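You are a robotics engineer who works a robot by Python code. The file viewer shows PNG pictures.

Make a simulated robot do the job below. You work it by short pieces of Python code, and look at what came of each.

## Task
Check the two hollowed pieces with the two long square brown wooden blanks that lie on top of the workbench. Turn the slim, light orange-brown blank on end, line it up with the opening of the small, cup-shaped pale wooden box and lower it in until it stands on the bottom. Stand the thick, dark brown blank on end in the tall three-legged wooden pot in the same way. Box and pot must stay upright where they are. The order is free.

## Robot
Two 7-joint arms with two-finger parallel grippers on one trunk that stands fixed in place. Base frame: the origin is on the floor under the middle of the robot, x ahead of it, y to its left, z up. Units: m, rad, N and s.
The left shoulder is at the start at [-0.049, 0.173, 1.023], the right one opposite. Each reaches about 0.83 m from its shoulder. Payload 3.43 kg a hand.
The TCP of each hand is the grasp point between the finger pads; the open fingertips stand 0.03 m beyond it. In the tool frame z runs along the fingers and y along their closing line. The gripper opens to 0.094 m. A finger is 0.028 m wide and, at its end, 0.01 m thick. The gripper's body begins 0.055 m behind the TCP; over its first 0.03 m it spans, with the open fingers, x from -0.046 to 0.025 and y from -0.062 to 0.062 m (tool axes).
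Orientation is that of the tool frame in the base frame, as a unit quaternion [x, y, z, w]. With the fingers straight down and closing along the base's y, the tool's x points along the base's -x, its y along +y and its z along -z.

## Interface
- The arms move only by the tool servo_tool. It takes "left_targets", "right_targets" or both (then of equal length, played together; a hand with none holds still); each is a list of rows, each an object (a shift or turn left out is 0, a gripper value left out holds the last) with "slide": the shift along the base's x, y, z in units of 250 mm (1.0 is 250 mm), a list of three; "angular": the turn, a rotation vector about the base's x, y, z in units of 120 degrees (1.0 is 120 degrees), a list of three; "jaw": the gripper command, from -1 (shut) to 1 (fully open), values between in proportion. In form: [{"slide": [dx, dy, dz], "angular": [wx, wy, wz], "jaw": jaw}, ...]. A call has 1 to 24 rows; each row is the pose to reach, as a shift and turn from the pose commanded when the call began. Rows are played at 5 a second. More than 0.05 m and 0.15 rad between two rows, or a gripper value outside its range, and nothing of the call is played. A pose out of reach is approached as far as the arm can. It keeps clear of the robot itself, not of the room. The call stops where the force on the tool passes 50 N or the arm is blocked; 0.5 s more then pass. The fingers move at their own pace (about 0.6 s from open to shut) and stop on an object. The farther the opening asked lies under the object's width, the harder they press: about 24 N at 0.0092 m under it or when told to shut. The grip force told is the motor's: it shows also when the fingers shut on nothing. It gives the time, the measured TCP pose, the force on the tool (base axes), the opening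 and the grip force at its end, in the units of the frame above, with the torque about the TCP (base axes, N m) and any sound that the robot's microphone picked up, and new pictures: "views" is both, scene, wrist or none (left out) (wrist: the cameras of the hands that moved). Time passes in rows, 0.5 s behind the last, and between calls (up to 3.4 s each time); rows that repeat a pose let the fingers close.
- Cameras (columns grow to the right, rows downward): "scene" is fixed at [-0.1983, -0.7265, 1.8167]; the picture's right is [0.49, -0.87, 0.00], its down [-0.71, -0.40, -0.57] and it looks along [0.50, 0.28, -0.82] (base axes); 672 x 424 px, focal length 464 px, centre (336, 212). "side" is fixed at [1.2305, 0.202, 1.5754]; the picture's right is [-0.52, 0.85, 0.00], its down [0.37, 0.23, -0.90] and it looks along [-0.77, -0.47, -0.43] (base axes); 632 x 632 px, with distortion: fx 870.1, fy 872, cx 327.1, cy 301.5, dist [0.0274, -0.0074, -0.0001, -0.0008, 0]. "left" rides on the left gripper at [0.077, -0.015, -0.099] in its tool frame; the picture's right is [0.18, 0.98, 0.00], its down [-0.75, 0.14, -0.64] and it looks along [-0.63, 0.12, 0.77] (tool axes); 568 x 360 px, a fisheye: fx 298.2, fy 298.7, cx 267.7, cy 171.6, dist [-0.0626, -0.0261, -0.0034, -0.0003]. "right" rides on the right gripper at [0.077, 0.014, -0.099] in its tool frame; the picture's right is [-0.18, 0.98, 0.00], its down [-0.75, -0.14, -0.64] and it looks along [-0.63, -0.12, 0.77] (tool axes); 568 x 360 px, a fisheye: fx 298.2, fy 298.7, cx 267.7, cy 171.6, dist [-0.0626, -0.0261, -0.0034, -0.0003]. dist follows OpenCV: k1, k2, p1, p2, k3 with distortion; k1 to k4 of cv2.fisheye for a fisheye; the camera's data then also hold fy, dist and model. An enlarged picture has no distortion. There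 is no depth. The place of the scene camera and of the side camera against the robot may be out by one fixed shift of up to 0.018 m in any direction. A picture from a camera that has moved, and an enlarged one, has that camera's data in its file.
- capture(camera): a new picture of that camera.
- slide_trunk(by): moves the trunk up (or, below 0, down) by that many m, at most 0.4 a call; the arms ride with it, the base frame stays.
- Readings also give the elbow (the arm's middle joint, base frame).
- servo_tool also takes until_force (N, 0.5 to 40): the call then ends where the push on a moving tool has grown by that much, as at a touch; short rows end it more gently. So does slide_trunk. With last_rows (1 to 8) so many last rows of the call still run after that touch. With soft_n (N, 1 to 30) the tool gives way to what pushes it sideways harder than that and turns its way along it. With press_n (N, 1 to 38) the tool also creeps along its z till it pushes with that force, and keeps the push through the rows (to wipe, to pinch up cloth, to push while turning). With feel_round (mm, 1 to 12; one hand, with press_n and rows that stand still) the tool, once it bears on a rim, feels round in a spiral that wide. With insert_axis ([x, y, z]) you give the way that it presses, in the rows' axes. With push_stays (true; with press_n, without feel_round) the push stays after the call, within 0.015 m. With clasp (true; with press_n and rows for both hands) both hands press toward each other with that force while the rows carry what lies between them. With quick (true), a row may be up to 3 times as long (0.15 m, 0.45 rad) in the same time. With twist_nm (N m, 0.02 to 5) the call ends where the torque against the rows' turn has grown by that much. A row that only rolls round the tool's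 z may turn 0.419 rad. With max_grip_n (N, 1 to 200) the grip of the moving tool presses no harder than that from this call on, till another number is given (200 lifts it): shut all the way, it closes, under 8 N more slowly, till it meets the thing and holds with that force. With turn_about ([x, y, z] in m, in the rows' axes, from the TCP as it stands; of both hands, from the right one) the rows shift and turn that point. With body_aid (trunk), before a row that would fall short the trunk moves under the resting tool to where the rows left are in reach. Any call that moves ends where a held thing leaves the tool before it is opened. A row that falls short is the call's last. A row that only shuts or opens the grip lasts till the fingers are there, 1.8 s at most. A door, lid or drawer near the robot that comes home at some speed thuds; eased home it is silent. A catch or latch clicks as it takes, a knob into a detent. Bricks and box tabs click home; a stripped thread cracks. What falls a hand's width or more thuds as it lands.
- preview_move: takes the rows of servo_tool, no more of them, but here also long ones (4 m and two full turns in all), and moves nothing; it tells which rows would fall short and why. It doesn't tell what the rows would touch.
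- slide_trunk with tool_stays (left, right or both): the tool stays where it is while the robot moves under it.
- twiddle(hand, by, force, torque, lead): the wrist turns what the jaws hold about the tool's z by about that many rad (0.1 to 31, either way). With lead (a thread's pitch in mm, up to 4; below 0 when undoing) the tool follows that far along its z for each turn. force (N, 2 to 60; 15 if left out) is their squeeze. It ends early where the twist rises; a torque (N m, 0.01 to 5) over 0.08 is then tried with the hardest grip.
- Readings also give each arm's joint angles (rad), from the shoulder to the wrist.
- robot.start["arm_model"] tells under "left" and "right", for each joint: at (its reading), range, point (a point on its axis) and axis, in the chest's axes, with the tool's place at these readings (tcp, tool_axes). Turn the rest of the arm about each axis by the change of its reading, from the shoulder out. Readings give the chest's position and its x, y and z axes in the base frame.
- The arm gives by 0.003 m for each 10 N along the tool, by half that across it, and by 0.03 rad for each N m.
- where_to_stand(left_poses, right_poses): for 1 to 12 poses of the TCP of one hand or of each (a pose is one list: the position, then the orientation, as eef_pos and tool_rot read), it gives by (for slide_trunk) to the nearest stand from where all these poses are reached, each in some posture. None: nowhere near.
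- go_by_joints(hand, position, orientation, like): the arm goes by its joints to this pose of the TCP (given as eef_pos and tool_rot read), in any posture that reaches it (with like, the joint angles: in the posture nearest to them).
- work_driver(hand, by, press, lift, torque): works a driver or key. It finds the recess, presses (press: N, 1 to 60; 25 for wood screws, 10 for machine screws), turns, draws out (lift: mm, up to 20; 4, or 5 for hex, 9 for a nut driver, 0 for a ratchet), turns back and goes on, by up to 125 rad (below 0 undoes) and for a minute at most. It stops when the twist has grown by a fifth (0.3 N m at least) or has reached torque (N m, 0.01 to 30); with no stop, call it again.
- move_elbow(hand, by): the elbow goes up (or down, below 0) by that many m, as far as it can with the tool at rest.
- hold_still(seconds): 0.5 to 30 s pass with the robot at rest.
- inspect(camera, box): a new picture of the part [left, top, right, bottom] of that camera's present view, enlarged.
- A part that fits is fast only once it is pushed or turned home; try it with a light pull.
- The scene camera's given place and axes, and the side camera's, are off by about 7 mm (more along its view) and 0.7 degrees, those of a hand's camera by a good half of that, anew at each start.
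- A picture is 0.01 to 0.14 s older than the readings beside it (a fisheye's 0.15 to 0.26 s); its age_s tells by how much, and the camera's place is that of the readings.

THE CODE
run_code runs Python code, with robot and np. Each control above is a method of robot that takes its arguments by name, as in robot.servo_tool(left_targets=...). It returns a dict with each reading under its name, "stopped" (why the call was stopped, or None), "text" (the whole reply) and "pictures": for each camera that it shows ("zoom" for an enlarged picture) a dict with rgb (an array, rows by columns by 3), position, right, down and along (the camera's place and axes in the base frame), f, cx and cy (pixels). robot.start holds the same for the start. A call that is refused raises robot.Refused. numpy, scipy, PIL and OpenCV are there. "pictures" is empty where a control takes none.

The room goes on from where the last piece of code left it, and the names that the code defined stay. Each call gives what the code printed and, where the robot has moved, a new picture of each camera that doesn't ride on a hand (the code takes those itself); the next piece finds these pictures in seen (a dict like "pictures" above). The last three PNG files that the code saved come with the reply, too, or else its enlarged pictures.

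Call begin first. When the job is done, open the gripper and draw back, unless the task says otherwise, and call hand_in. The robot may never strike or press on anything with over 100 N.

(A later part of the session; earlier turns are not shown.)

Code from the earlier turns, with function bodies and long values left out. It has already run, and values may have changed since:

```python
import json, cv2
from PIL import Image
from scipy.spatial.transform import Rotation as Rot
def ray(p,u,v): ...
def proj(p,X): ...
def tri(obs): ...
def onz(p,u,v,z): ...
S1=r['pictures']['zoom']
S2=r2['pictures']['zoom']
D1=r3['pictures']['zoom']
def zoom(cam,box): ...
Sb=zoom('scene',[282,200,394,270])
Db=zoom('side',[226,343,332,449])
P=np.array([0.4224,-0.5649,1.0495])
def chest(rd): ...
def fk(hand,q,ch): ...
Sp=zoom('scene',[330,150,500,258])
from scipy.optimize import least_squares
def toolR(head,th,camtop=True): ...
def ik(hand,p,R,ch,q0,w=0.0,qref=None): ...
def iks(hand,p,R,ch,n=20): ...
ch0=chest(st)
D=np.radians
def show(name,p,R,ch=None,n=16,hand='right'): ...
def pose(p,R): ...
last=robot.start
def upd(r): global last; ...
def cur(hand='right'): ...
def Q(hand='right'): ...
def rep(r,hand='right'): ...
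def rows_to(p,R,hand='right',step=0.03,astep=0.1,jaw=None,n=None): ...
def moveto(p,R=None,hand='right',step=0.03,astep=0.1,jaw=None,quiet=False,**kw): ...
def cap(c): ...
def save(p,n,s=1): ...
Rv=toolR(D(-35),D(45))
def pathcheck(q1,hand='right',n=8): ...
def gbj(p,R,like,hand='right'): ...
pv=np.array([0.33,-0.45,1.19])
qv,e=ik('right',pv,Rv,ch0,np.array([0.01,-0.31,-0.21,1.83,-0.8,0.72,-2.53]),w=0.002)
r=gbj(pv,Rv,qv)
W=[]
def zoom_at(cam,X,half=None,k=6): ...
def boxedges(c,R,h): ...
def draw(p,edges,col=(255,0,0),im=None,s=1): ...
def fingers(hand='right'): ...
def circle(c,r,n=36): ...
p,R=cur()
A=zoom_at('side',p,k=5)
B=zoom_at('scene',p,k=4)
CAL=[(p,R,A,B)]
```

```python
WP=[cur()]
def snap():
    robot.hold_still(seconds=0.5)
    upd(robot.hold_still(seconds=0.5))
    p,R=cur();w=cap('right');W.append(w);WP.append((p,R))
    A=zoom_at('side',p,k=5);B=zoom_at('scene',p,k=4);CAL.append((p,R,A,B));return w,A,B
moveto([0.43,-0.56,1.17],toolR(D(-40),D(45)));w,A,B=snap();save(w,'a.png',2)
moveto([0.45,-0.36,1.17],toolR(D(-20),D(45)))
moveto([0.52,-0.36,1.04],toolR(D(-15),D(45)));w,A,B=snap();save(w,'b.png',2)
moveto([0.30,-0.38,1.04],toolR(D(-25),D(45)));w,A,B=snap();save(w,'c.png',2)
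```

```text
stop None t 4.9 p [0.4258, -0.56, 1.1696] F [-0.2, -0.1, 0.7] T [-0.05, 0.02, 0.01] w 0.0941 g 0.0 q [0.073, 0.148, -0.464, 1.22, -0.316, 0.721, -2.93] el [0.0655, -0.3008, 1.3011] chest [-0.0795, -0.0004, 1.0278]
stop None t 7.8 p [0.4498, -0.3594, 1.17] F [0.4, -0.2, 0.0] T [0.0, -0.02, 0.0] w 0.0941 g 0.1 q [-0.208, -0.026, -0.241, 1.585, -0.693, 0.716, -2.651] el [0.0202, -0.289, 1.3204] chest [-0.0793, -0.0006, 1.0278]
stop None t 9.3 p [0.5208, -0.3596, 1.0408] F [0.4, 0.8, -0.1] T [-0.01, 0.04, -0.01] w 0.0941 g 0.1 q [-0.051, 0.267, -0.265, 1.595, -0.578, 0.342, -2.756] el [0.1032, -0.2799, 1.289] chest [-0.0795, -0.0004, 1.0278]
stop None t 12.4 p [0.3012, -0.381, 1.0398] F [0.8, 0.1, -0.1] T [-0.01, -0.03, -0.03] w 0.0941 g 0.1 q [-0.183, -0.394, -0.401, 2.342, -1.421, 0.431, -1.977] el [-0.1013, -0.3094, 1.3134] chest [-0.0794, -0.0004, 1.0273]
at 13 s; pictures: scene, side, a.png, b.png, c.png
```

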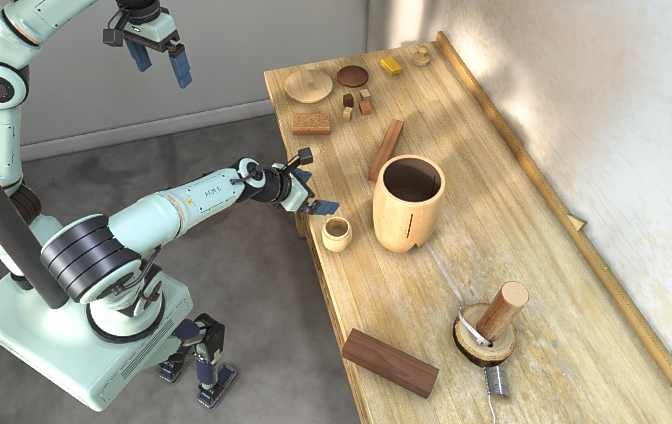

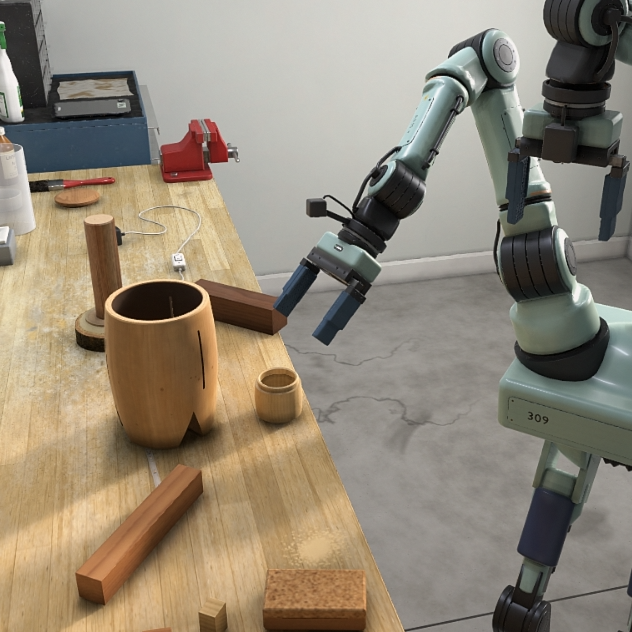

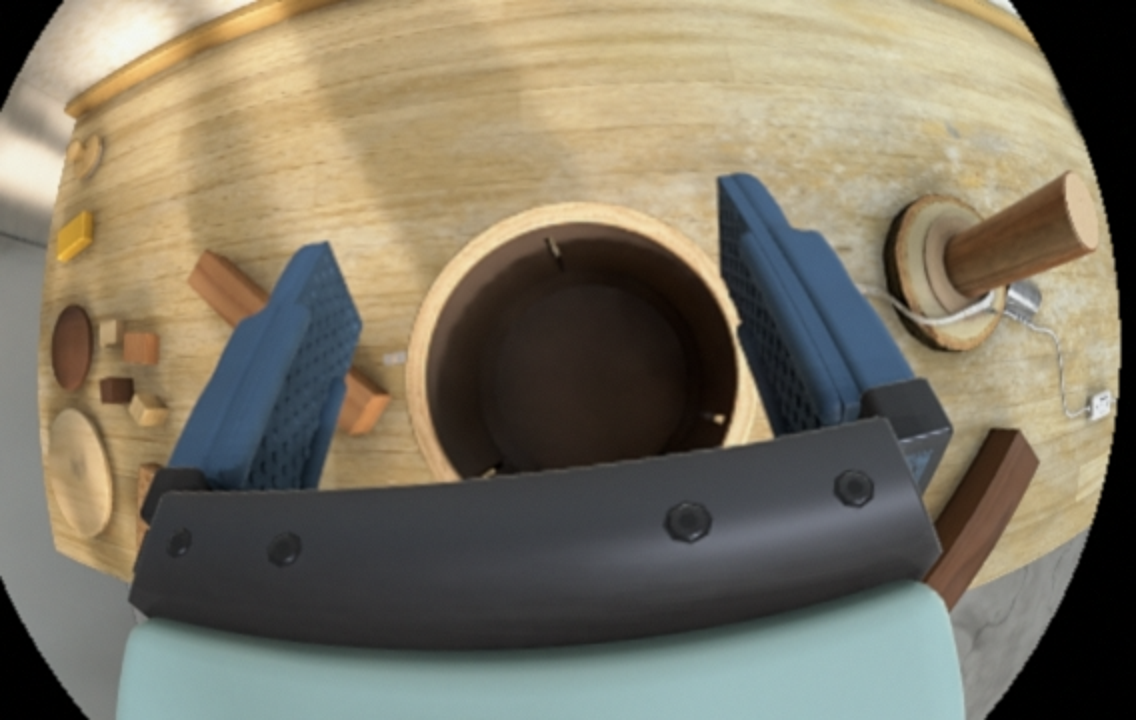

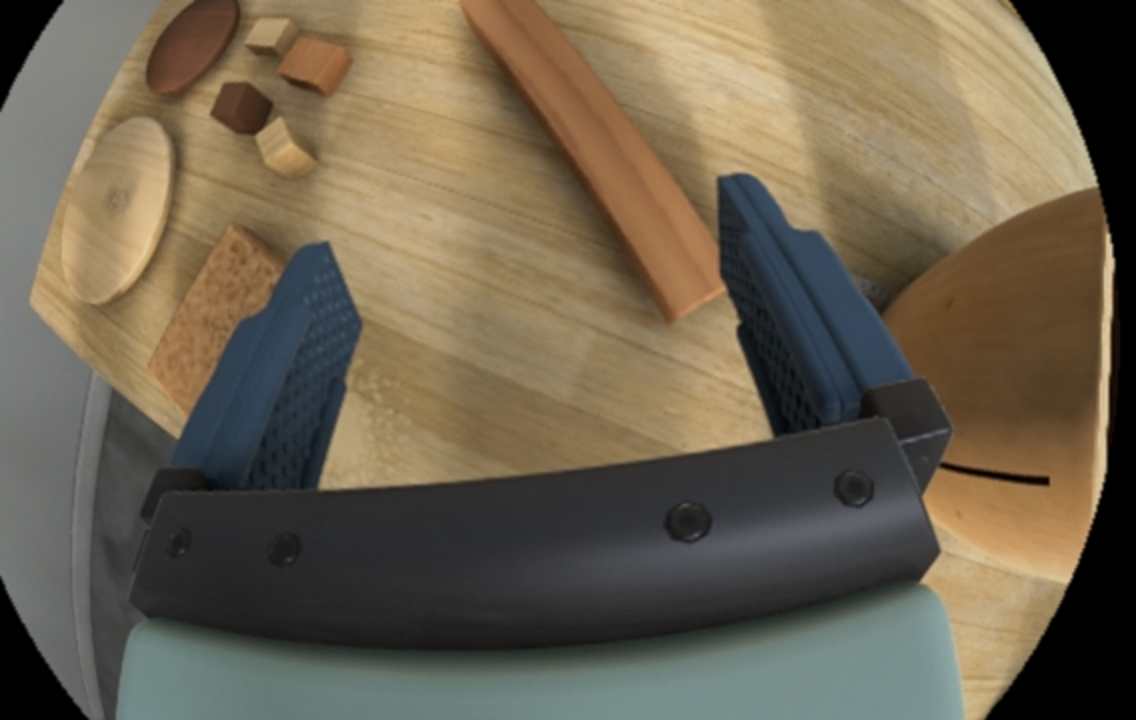

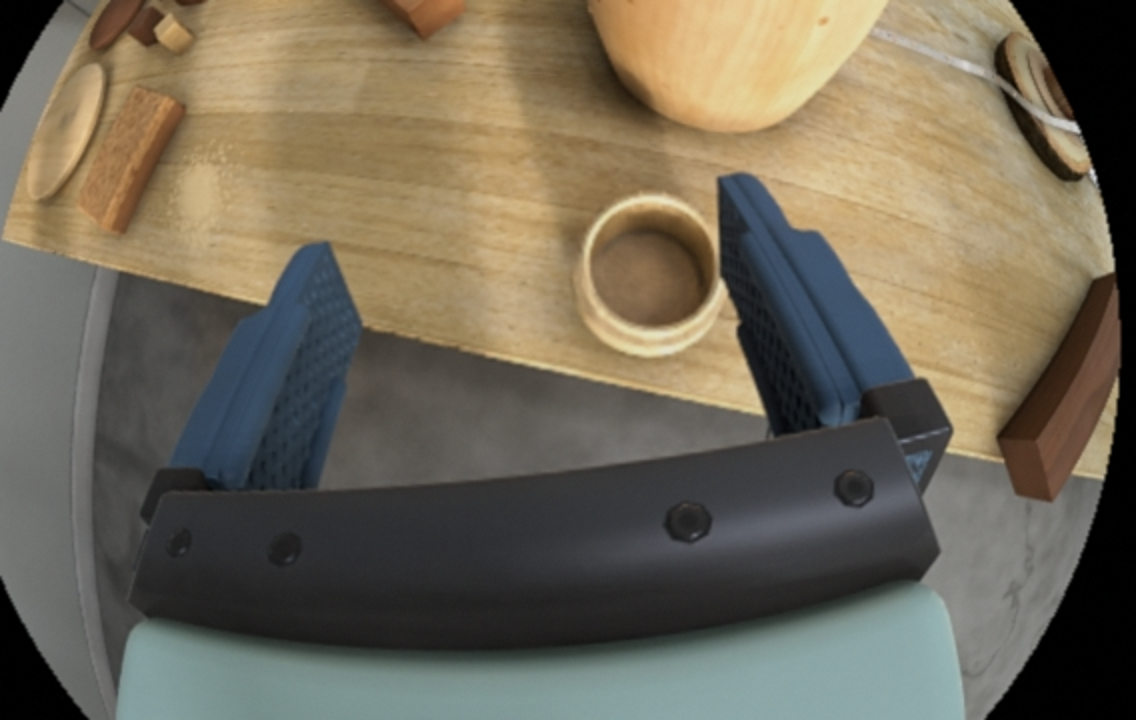

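```python
def fing(p,R,w=0.0941):
    E=[]
    for sg in(-1,1):E+=boxedges(p+R@np.array([0,sg*(w/2+0.005),0.015]),R,np.array([0.014,0.005,0.015]))
    return E
for i,n in zip((1,2,3),'abc'):
    p,R,A,B=CAL[i]
    im=np.zeros((632,632+672,3),np.uint8)
    g=lambda x:(np.clip(x/255.,0,1)**0.7*255).astype(np.uint8)
    im[:,:632]=g(draw(A,fing(p,R)));im[:424,632:]=g(draw(B,fing(p,R)))
    save(im,n+'.png')
```

```text
at 13 s; pictures: a.png, b.png, c.png
```

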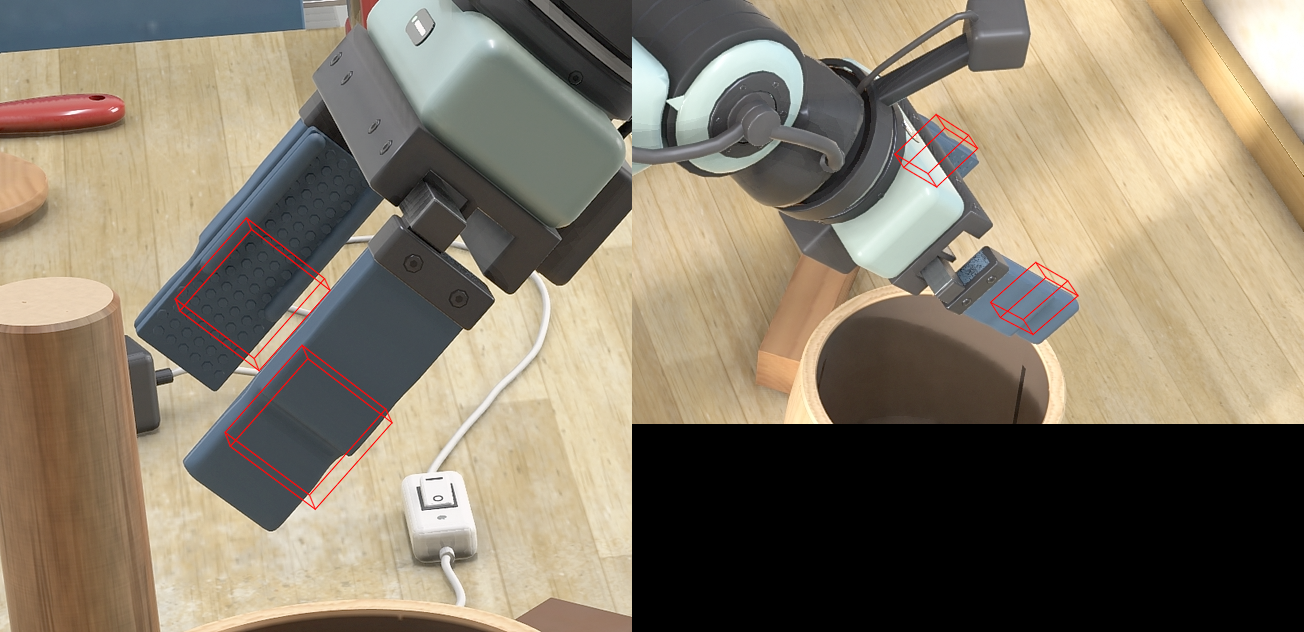

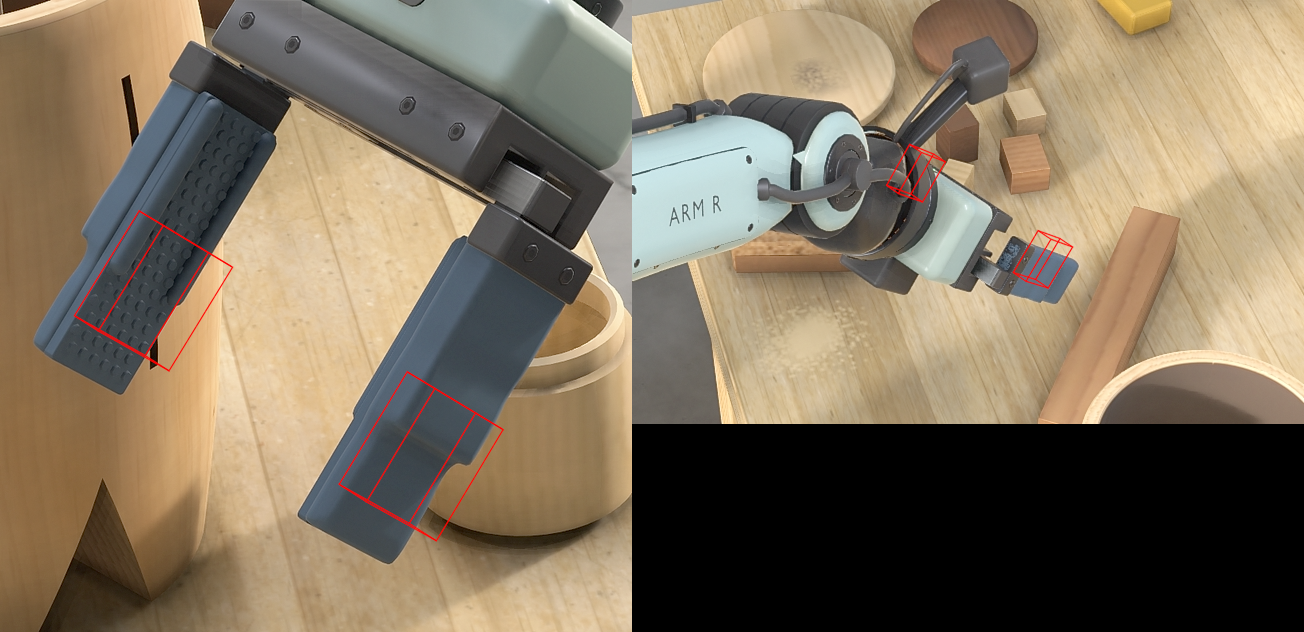

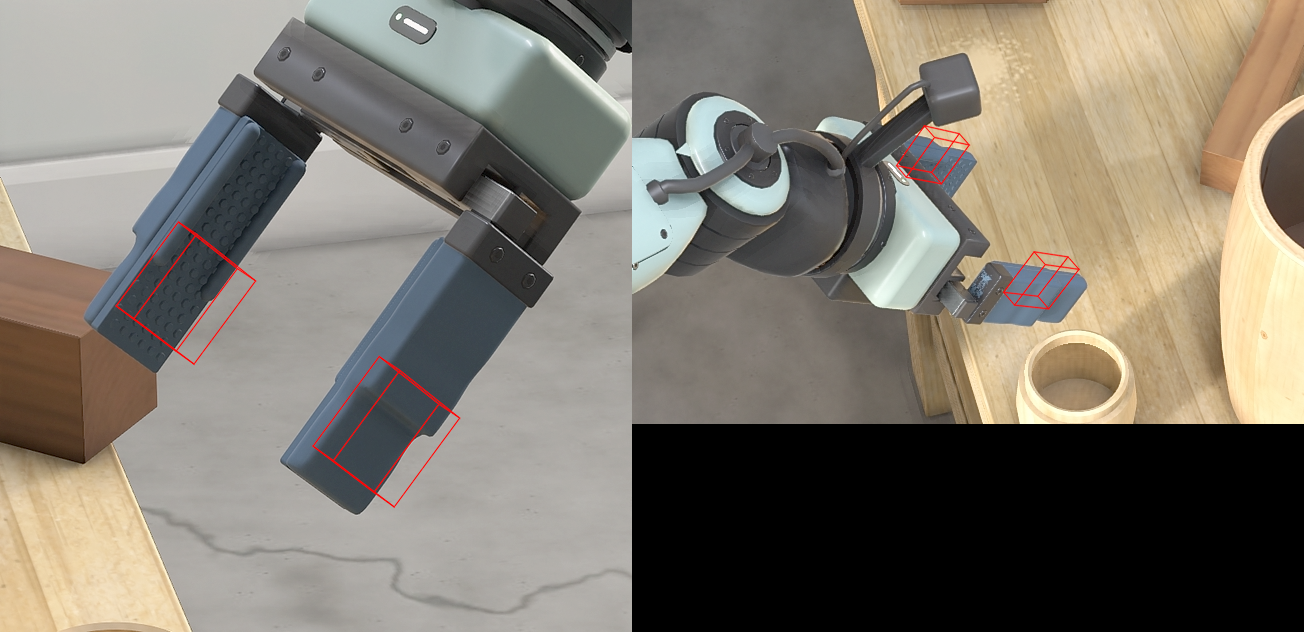

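```python
# observations: (cam, picture, toolpose or None, feature, u, v)
OB=[]
sd={0:[(317,51),(339,67),(399,111),(423,128),(463,241),(504,274),(115,331),(189,387)],
    1:[(336,59),(347,78),(374,126),(386,147),(413,264),(458,298),(139,336),(216,392)],
    2:[(247,20),(292,44),(407,105),(456,131),(532,252),(567,275),(53,358),(122,396)],
    3:[(285,53),(318,74),(405,125),(444,147),(496,255),(529,280),(98,331),(158,375)]}
for i,l in sd.items():
    for f,(u,v) in zip(['r1','r2','r3','r4','m+','m-','tp+','tp-'],l):OB.append(('side',CAL[i][2],CAL[i][:2],f,u,v,2.5 if f[0]=='t' else 1.2))
for i,l in {0:[(354,287),(332,312)],1:[(361,279),(333,302)],3:[(367,290),(350,309)]}.items():
    for f,(u,v) in zip(['p+','p-'],l):OB.append(('scene',CAL[i][3],CAL[i][:2],f,u,v,1.2))
h=lambda u,v:((u+.5)/2-.5,(v+.5)/2-.5)
for f,uv in zip(['r4','r3','r2','r1','tm+','tm-','tp+','tp-'],[(179,542),(284,549),(688,522),(853,488),(329,241),(362,322),(719,178),(720,267)]):
    OB.append(('right',W[0],WP[0],f,*h(*uv),1.5))
def st_(name,l):
    for cam,pic,tp,u,v in l:
        if cam=='right':u,v=h(u,v)
        OB.append((cam,pic,tp,name,u,v,1.2))
w_=lambda i,u,v:('right',W[i],WP[i],u,v)
s_=lambda p,u,v:('scene',p,None,u,v)
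d_=lambda p,u,v:('side',p,None,u,v)
st_('A',[s_(S1,319,44),d_(D1,158,564),w_(0,243,107),w_(1,188,281)])
st_('B',[s_(S1,346,51),d_(D1,112,551),w_(0,262,83),w_(1,207,250)])
st_('C',[s_(S1,262,169),d_(D1,327,377),w_(2,673,321)])
st_('box',[s_(Sb,331,165),d_(Db,309,208),w_(0,583,403),w_(3,651,266)])
st_('k1',[s_(S2,119,164),d_(D1,449,101),w_(3,999,437)])
st_('k2',[s_(S2,88,221),d_(D1,472,84),w_(3,1038,443)])
st_('k2b',[s_(S2,87,245),d_(D1,473,126),w_(3,1052,502)])
st_('k3',[s_(S2,363,281),w_(0,1008,282),w_(1,1020,430)])
st_('k4',[s_(S2,337,347),d_(D1,325,49),w_(0,1033,321),w_(1,1040,463)])
def corr(cam,pic,c,tp=None):
    p=dict(pic);Rm=np.stack([pic['right'],pic['down'],pic['along']],1)
    if cam in('right','left'):
        T=tp[1];Rn=T@Rot.from_rotvec(c[3:]).as_matrix()@T.T@Rm;p['position']=pic['position']+T@c[:3]
    else:
        Rn=Rot.from_rotvec(c[3:]).as_matrix()@Rm;p['position']=pic['position']+c[:3]
    p['right'],p['down'],p['along']=Rn.T;return p
def toolfeat(g):
    rx,y1,y2,rz,mx,my,mz=g;w=0.0941/2
    return {'r1':[rx,y1,rz],'r2':[rx,y2,rz],'r3':[rx,-y2,rz],'r4':[rx,-y1,rz],'m+':[mx,-my,mz],'m-':[-mx,-my,mz],'p+':[mx,my,mz],'p-':[-mx,my,mz],
            'tp+':[.014,w,.03],'tp-':[-.014,w,.03],'tm+':[.014,-w,.03],'tm-':[-.014,-w,.03]}
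def BA(verbose=True):
    g0=[0.025,0.05,0.03,-0.064,0.008,0.065,-0.045];TF=toolfeat(g0)
    names=sorted({o[3] for o in OB if o[3] not in TF})
    X0=[tri([(o[1],o[4],o[5]) for o in OB if o[3]==n])[0] for n in names]
    cams=['scene','side','right']
    def f(x,ret=False):
        C={c:x[6*i:6*i+6] for i,c in enumerate(cams)};tf=toolfeat(x[18:25]);X=dict(zip(names,x[25:].reshape(-1,3)));e=[]
        for cam,pic,tp,n,u,v,s in OB:
            Xw=tp[0]+tp[1]@np.array(tf[n]) if n in tf else X[n]
            e.append((proj(corr(cam,pic,C[cam],tp),Xw)[0]-[u,v])/s)
        if ret:return C,X,e
        return np.concatenate(e+[x[:12]/0.012,x[12:15]/0.004,x[15:18]/0.007])
    s=least_squares(f,np.concatenate([np.zeros(18),g0,np.ravel(X0)]),loss='soft_l1',x_scale=0.01)
    C,X,e=f(s.x,True)
    if verbose:
        print(C,s.x[18:25]);[print(k,v) for k,v in X.items()]
        print([(o[0],o[3],np.round(ee*o[6],1).tolist()) for o,ee in zip(OB,e) if np.abs(ee).max()>1.5]);print('rms',np.sqrt(np.mean(np.square(e))))
    return C,X
CC,XS=BA()
```

```text
{'scene': array([-0.0049,  0.0045,  0.014 ,  0.0012, -0.0001, -0.0019]), 'side': array([-0.0189,  0.0101,  0.0193,  0.0017, -0.0168,  0.0034]), 'right': array([-0.0035,  0.0018,  0.0059, -0.0008, -0.0014, -0.0037])} [ 0.0242  0.0396  0.0217 -0.0652  0.0074  0.0638 -0.0503]
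A [ 0.7298 -0.3822  0.8928]
B [ 0.7364 -0.416   0.8923]
C [ 0.5213 -0.4115  0.8926]
box [ 0.3153 -0.4327  0.9177]
k1 [ 0.1205 -0.5789  0.9073]
k2 [ 0.0738 -0.5805  0.9058]
k2b [ 0.0715 -0.5809  0.8577]
k3 [ 0.1281 -0.7665  0.9108]
k4 [ 0.0807 -0.7686  0.9053]
[('side', 'r1', [-2.5, 0.4]), ('side', 'r2', [-2.2, 2.3]), ('side', 'r3', [-5.8, 3.6]), ('side', 'r4', [-5.5, 6.1]), ('side', 'm+', [-3.9, 4.4]), ('side', 'm-', [-5.3, 4.7]), ('side', 'tp-', [-4.6, 4.0]), ('side', 'r1', [1.2, -5.6]), ('side', 'r2', [0.4, -5.0]), ('side', 'r3', [-0.6, -3.1]), ('side', 'r4', [-1.4, -2.5]), ('side', 'm+', [0.0, -4.8]), ('side', 'm-', [0.1, -4.2]), ('side', 'tp+', [-2.4, -5.9]), ('side', 'r1', [1.9, -1.5]), ('side', 'r2', [2.0, -0.8]), ('side', 'r2', [2.1, -0.5]), ('scene', 'p+', [0.3, -1.9]), ('scene', 'p-', [-0.2, -2.7]), ('scene', 'p+', [-1.5, 4.6]), ('scene', 'p-', [1.9, 3.6]), ('scene', 'p-', [-0.8, 2.5]), ('right', 'tm+', [1.7, -2.7]), ('right', 'tm-', [2.9, -0.2]), ('right', 'tp+', [-3.1, -2.5]), ('right', 'tp-', [-2.3, 1.9]), ('right', 'A', [0.5, 2.4]), ('right', 'B', [0.7, -2.2]), ('right', 'box', [2.4, -0.5]), ('right', 'k1', [18.4, -0.0]), ('right', 'k2', [6.1, 26.5]), ('side', 'k2b', [1.9, -1.0]), ('right', 'k2b', [-18.5, -5.5]), ('right', 'k3', [-0.5, 1.8]), ('right', 'k3', [0.9, -2.8]), ('right', 'k4', [-2.5, 2.6]), ('right', 'k4', [-0.5, -3.4])]
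rms 3.008959599382386
at 13 s; pictures: none, as the robot has not moved
```

```python
OB=[o for o in OB if not(o[0]=='right' and o[3] in('k1','k2','k2b'))]
st_('k1',[w_(3,1038,443)]);st_('k2',[w_(3,1052,502)]);st_('k2b',[w_(3,1015,492)])
OB=[o[:6]+(3.0,) if (o[0]!='right' and o[2] is not None) else o for o in OB]
CC,XS=BA()
moveto([0.25,-0.42,1.10],toolR(D(-45),D(45)))
rows=rows_to([0.10,-0.62,1.03],toolR(D(-87),D(45)))
print(robot.preview_move(right_targets=rows+rows_to([0.10,-0.63,0.89],toolR(D(-87),D(45)),n=1))['text'])
```

```text
{'scene': array([-0.0057,  0.0032,  0.0109,  0.0032, -0.0031, -0.001 ]), 'side': array([-0.0172,  0.0075,  0.0163,  0.0017, -0.0141,  0.0016]), 'right': array([-0.0036,  0.0019,  0.0064,  0.0029,  0.0001, -0.0045])} [ 0.0244  0.0394  0.0217 -0.0647  0.0075  0.0633 -0.0499]
A [ 0.7305 -0.3813  0.894 ]
B [ 0.737  -0.415   0.8935]
C [ 0.5221 -0.4109  0.8937]
box [ 0.3159 -0.4323  0.9186]
k1 [ 0.1205 -0.5782  0.9093]
k2 [ 0.0738 -0.5798  0.9081]
k2b [ 0.073  -0.5805  0.8582]
k3 [ 0.1296 -0.7657  0.9102]
k4 [ 0.0815 -0.7675  0.9066]
[('side', 'r3', [-5.3, 3.4]), ('side', 'r4', [-5.0, 5.6]), ('side', 'm-', [-4.6, 4.3]), ('side', 'r1', [0.6, -5.9]), ('side', 'r2', [-0.1, -5.6]), ('side', 'm+', [0.1, -6.1]), ('side', 'm-', [0.3, -5.1]), ('side', 'tp+', [-2.3, -6.9]), ('right', 'tm+', [2.2, -2.3]), ('right', 'tm-', [3.4, 0.4]), ('right', 'tp-', [-1.3, 2.9]), ('right', 'A', [0.2, 2.2]), ('right', 'B', [0.9, -2.4]), ('right', 'box', [2.5, -0.4]), ('scene', 'k1', [-1.9, 0.2]), ('right', 'k3', [-0.5, 2.6]), ('right', 'k3', [0.7, -1.8]), ('right', 'k4', [-1.8, 3.6]), ('right', 'k4', [-0.1, -2.0])]
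rms 0.9184482455318095
stop None t 14.7 p [0.2519, -0.4187, 1.0988] F [0.2, 0.3, -0.5] T [-0.01, 0.01, -0.01] w 0.0941 g 0.1 q [-0.126, -0.525, -0.25, 2.257, -1.239, 0.805, -1.953] el [-0.1453, -0.2994, 1.3055] chest [-0.0795, -0.0004, 1.0273]
every row is in reach
at 15 s; pictures: scene, side
```

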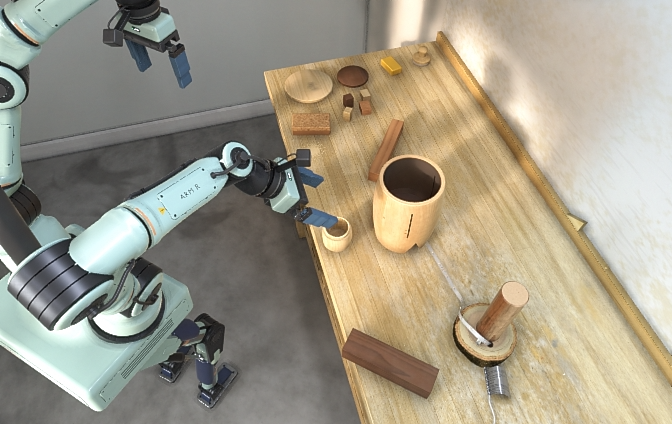

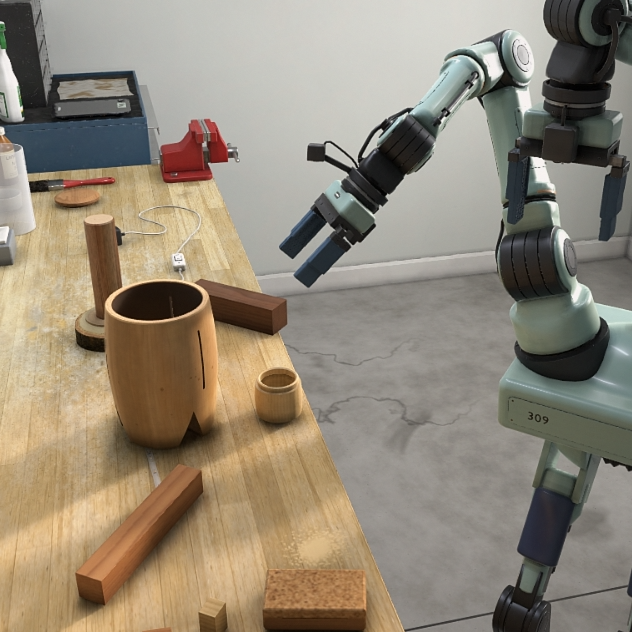

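```python
def cz(cam,pic,tp=None): return corr(cam,pic,CC[cam],tp)
moveto([0.10,-0.66,1.03],toolR(D(-87),D(45)))
w,A,B=snap()
ZB=0.859
dk_c=np.array([0.1014,-0.6728,ZB+0.0245]);dk_h=np.arctan2(-0.1876,0.0084)
Rz=lambda a:Rot.from_rotvec([0,0,a]).as_matrix()
dkE=boxedges(dk_c,Rz(dk_h),np.array([0.094,0.024,0.0245]))
save(draw(cz('right',w,cur()),dkE,s=2),'a.png')
save(w,'b.png',2)
```

```text
stop None t 17.3 p [0.101, -0.6607, 1.0332] F [-0.3, -0.6, 1.4] T [-0.01, -0.01, 0.01] w 0.0941 g 0.1 q [0.105, -0.223, -0.88, 1.977, -1.349, 0.503, -1.688] el [-0.0643, -0.3049, 1.3202] chest [-0.0795, -0.0004, 1.0277]
at 18 s; pictures: scene, side, a.png, b.png
```

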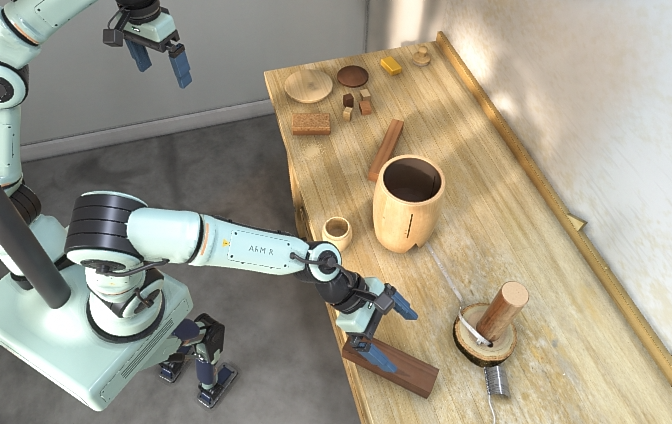

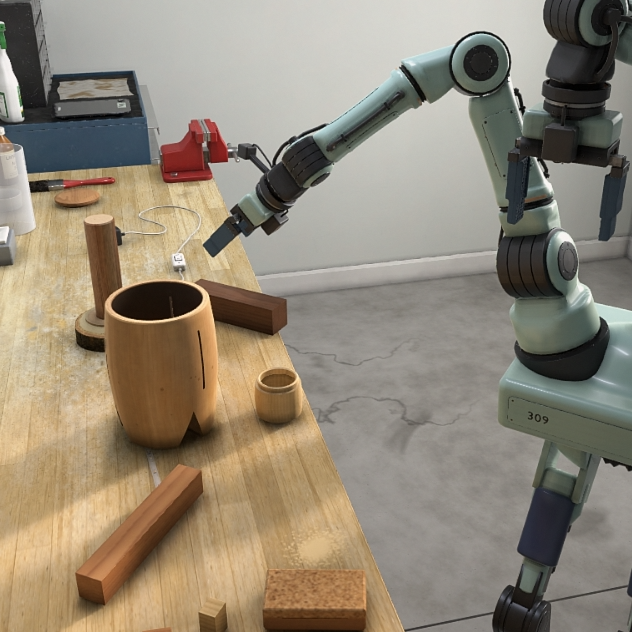

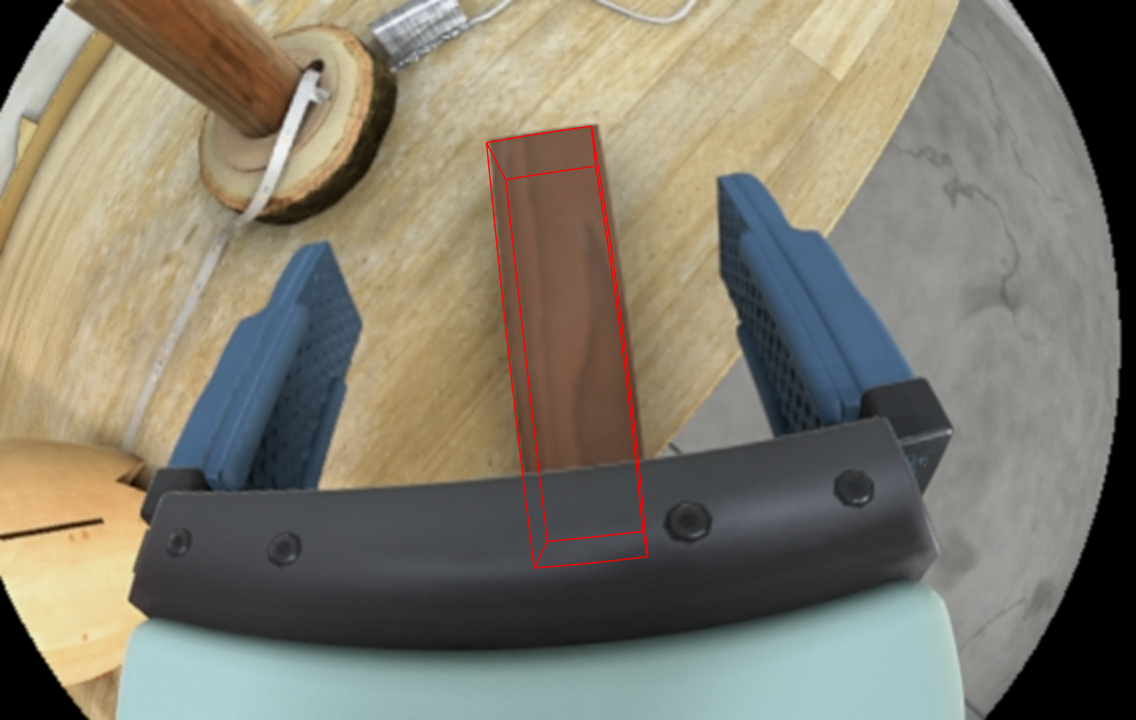

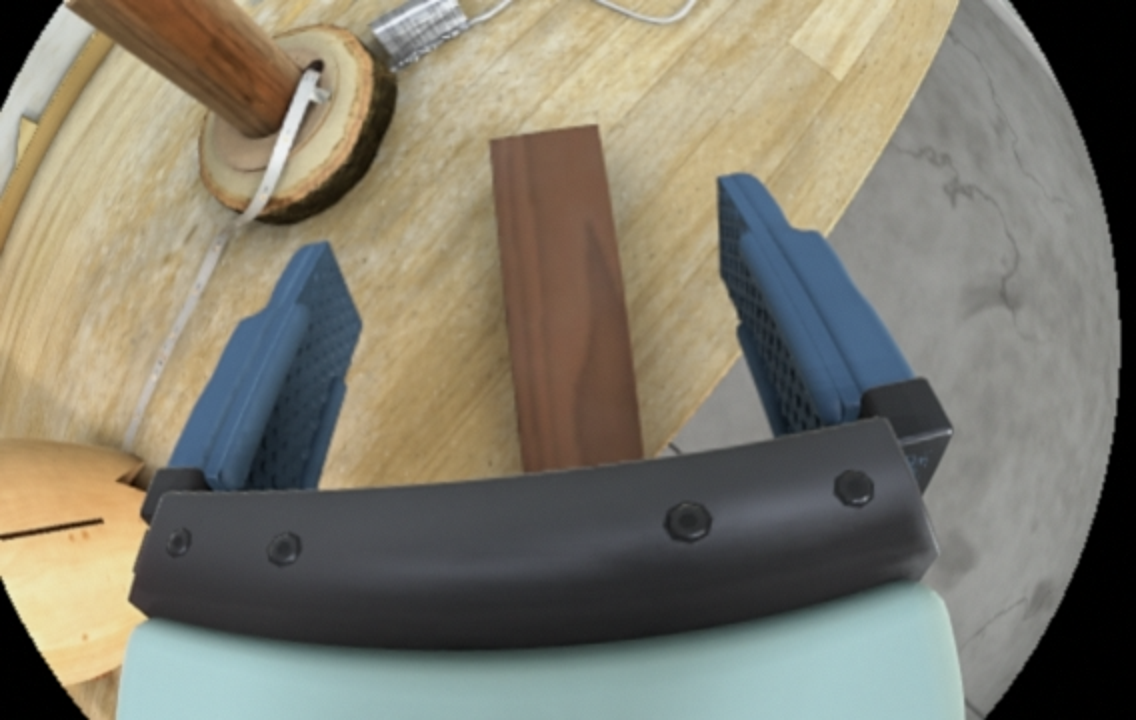

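```python
def fitcircle(obs,x0,fixxy=None):
    def f(x):
        c=np.array([x[0],x[1],x[2]]) if fixxy is None else np.array([*fixxy,x[2]])
        e=[]
        for p,pts in obs:
            for u,v in pts:
                X=onz(p,u,v,c[2]);e.append(np.linalg.norm(X[:2]-c[:2])-x[3])
        return np.array(e)
    s=least_squares(f,x0,x_scale=0.01);return s.x,np.round(f(s.x)*1000,1)
w0=cz('right',W[0],WP[0]);w1=cz('right',W[1],WP[1]);sp=cz('scene',Sp);d1=cz('side',D1)
H=lambda l:[h(*x) for x in l]
pot,e=fitcircle([(w1,H([(427,378),(580,222),(738,370),(470,270),(690,265)])),(w0,H([(477,82),(728,85),(600,183),(520,155),(690,152)])),(sp,[(211,112),(320,29),(439,125),(330,206)]),(d1,[(172,96),(329,80),(250,56),(250,120)])],[0.42,-0.56,1.055,0.063]);print(pot,e)
fl,e=fitcircle([(w1,H([(483,380),(590,284),(688,380)])),(sp,[(295,149),(250,157),(370,174)]),(w0,H([(600,83),(510,140)]))],[0.42,-0.56,0.93,0.06],fixxy=pot[:2]);print(fl,e)
g=lambda p,ga=0.5:dict(p,rgb=(np.clip(p['rgb']/255.,0,1)**ga*255).astype(np.uint8))
E=circle(pot[:3],pot[3])+circle([*pot[:2],fl[2]],fl[3])
save(draw(g(w1),E,s=2),'a.png');save(draw(g(w0),E,s=2),'b.png');save(draw(g(sp),E),'c.png')
```

```text
[ 0.4211 -0.5567  1.0588  0.0609] [-0.1  0.1  1.3 -0.1  0.7  0.7 -0.4 -0.5 -0.6 -2.3  1.3  0.4 -0.1  1.3  0.6  2.  -2.2 -2.1]
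[0.42   7.5986 0.952  0.0586] [ 3.3 -2.6 -3.4  0.8  1.   1.5 -6.2  5.7]
at 18 s; pictures: a.png, b.png, c.png
```

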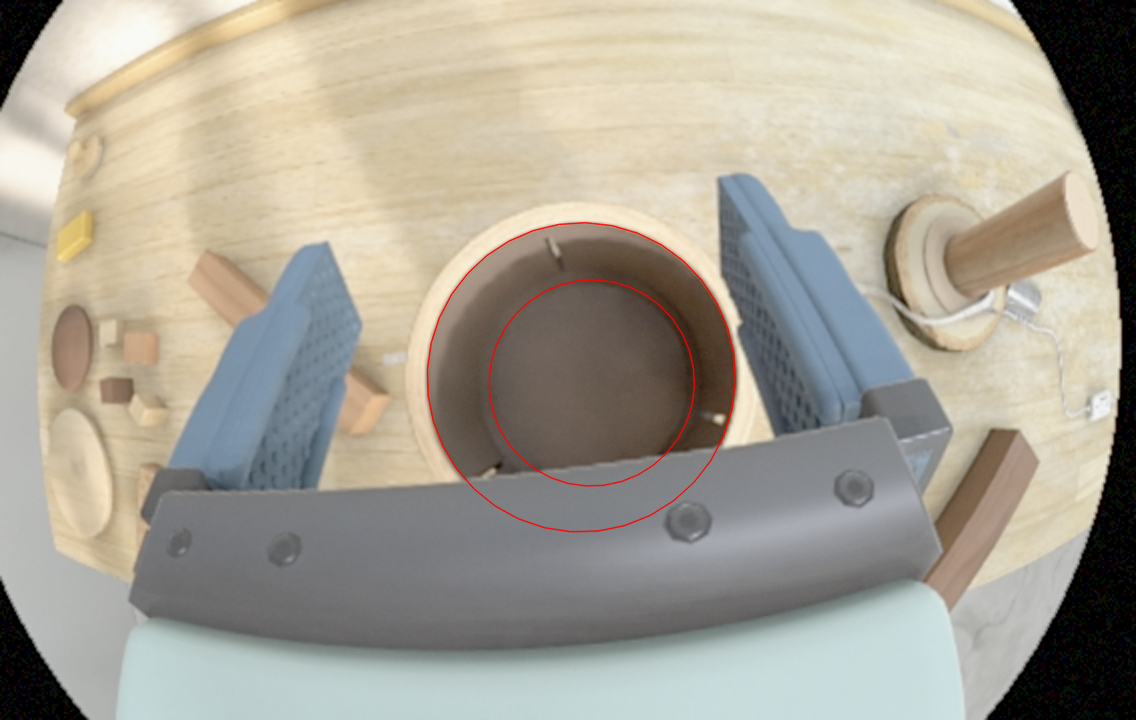

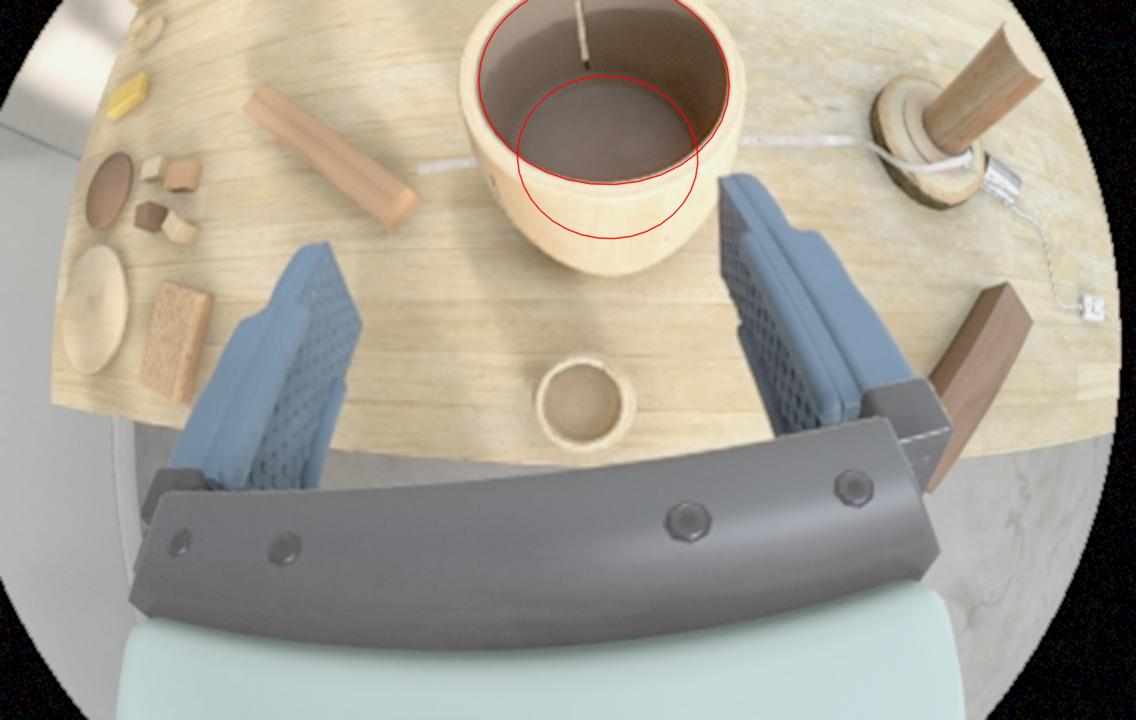

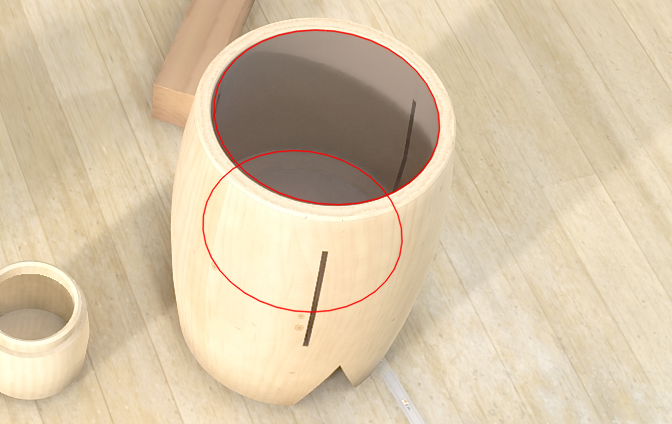

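```python
Rg=toolR(dk_h,D(45));pg=np.array([0.098,-0.621,0.8955])
moveto(pg+[0,0,0.07],Rg,step=0.02)
upd(robot.hold_still(seconds=0.5))
moveto(pg,Rg,step=0.01,until_force=6)
upd(robot.hold_still(seconds=0.5));rep(last)
print(Rot.from_matrix(cur()[1]@Rg.T).as_rotvec())
w=cap('right');save(draw(cz('right',w,cur()),dkE,s=2),'a.png')
A=zoom_at('side',pg,k=5);B=zoom_at('scene',pg,k=4);save(draw(cz('side',A),fingers()+dkE),'b.png');save(draw(cz('scene',B),fingers()+dkE),'c.png')
```

```text
stop None t 19.5 p [0.0969, -0.622, 0.9636] F [0.6, -0.1, 0.5] T [0.0, 0.02, -0.01] w 0.0941 g 0.1 q [0.166, -0.141, -0.866, 2.196, -1.801, 0.431, -1.126] el [-0.0357, -0.3063, 1.319] chest [-0.0794, -0.0005, 1.0277]
stop None t 23.4 p [0.0965, -0.6195, 0.8957] F [-0.2, -0.7, 0.0] T [0.01, -0.02, -0.02] w 0.0941 g 0.1 q [0.232, 0.152, -0.934, 2.248, -2.532, 0.363, -0.237] el [0.0473, -0.3243, 1.2942] chest [-0.0793, -0.0005, 1.0279]
stop None t 23.9 p [0.097, -0.6193, 0.8958] F [-0.4, -1.1, 0.1] T [0.02, -0.01, 0.0] w 0.0941 g 0.1 q [0.23, 0.152, -0.934, 2.248, -2.529, 0.363, -0.239] el [0.0473, -0.3243, 1.2942] chest [-0.0793, -0.0005, 1.0279]
[-0.0027  0.0033 -0.0033]
at 24 s; pictures: scene, side, a.png, b.png, c.png
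```

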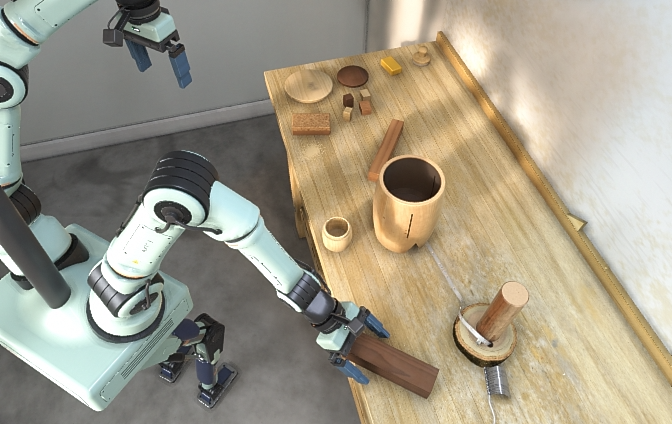

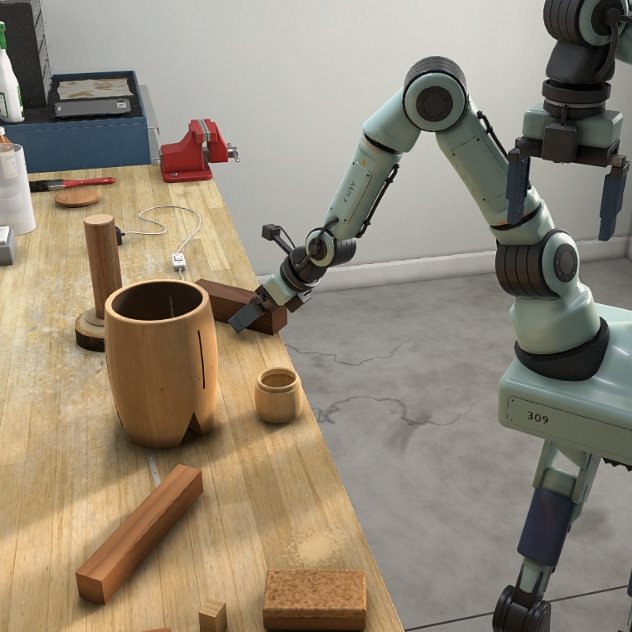

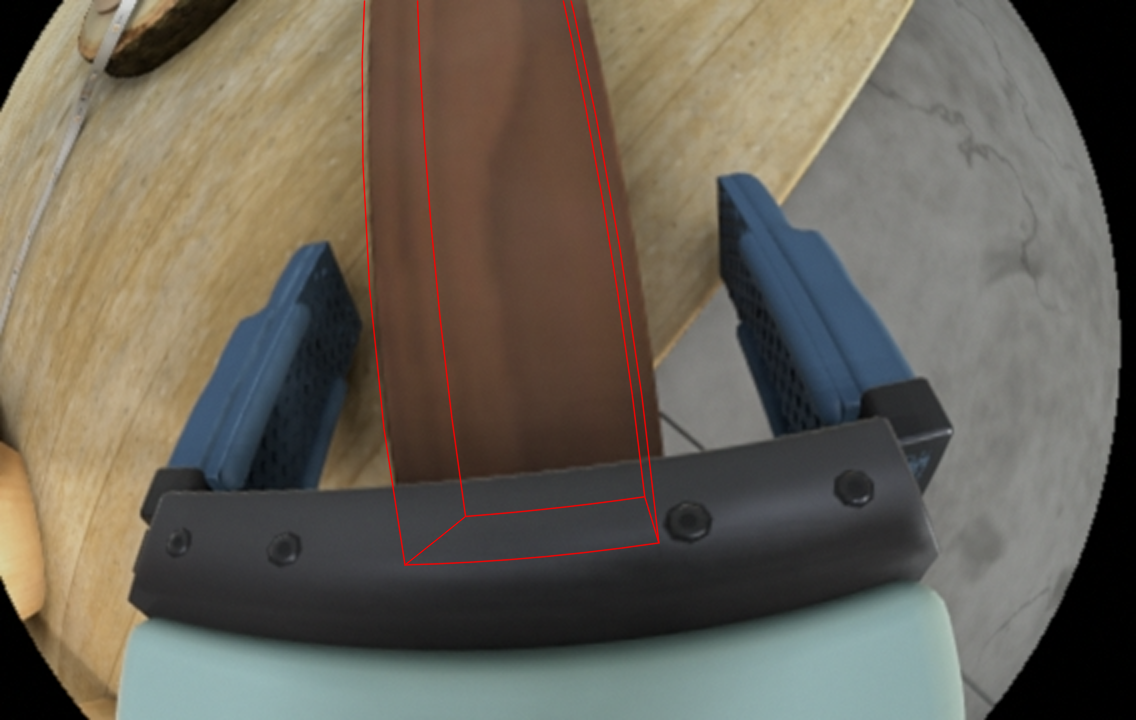

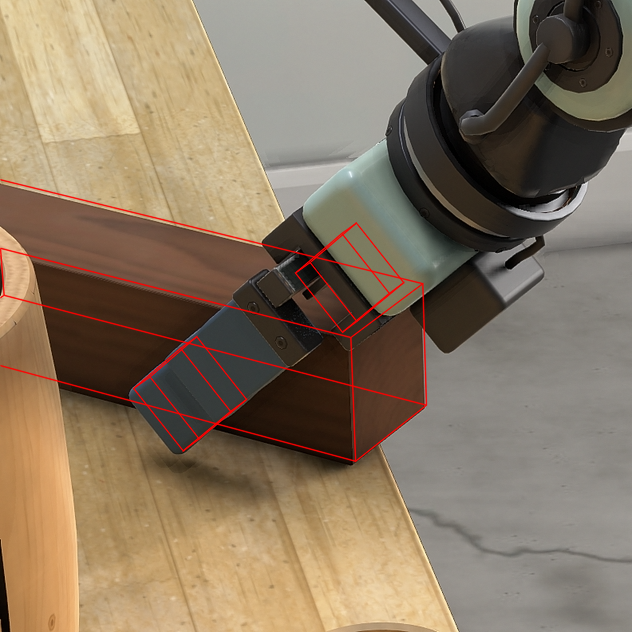

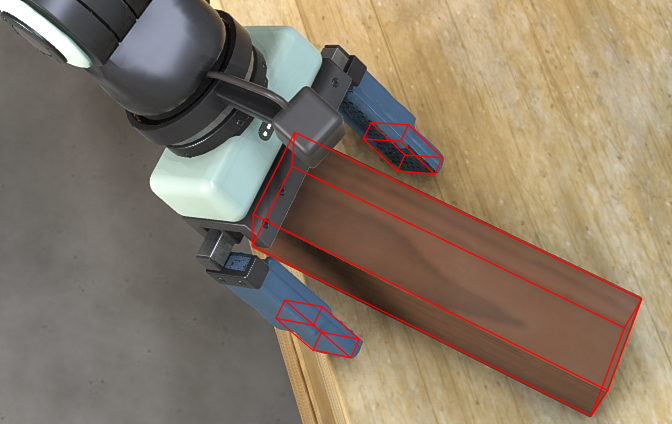

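```python
moveto([0.0975,-0.6225,0.8945],Rg,step=0.003,until_force=6)
def jaw(seq,hand='right',**kw):
    r=upd(robot.servo_tool(**{hand+'_targets':[{'jaw':float(j)} for j in seq]},**kw));rep(r,hand);return r
jaw([0.6,0.3,0.15,0.05,-0.05,-0.2,-1,-1,-1])
pgr,Rgr=cur()
moveto(pgr+[0,0,0.03],Rgr,step=0.006)
upd(robot.hold_still(seconds=1));rep(last)
p,R=cur()
dk_t=(Rgr.T@(dk_c+[-0.001,0,0]-pgr),Rgr.T@Rz(dk_h));dk_half=np.array([0.094,0.024,0.0245])
def held(bt,half):
    p,R=cur();return boxedges(p+R@bt[0],R@bt[1],half)
A=zoom_at('side',p+[0,-0.04,0],k=4);B=zoom_at('scene',p+[0,-0.04,0],k=4);save(draw(cz('side',A),held(dk_t,dk_half)),'b.png');save(draw(cz('scene',B),held(dk_t,dk_half)),'c.png')
```

```text
stop None t 24.7 p [0.096, -0.6232, 0.895] F [0.2, 0.1, 0.1] T [0.01, 0.02, -0.02] w 0.0941 g 0.0 q [0.264, 0.154, -0.913, 2.241, -2.583, 0.351, -0.195] el [0.0474, -0.3249, 1.2945] chest [-0.0793, -0.0006, 1.0279]
stop None t 27.4 p [0.0959, -0.623, 0.8952] F [0.7, 0.6, 0.7] T [-0.22, -0.02, -0.03] w 0.0543 g 24.2 q [0.26, 0.154, -0.916, 2.241, -2.574, 0.353, -0.202] el [0.0474, -0.3249, 1.2945] chest [-0.0793, -0.0005, 1.0279]
stop None t 29.0 p [0.0966, -0.6234, 0.9247] F [0.1, -0.1, -2.2] T [0.16, 0.05, -0.01] w 0.0543 g 24.2 q [0.105, 0.028, -1.021, 2.227, -2.231, 0.342, -0.614] el [0.0108, -0.3163, 1.3087] chest [-0.0793, -0.0007, 1.0279]
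stop None t 30.0 p [0.0968, -0.6234, 0.9247] F [-0.6, -0.3, -3.2] T [0.12, 0.01, -0.01] w 0.0543 g 24.2 q [0.105, 0.028, -1.019, 2.227, -2.232, 0.342, -0.613] el [0.0108, -0.3163, 1.3087] chest [-0.0792, -0.0007, 1.0279]
at 30 s; pictures: scene, side, b.png, c.png
```

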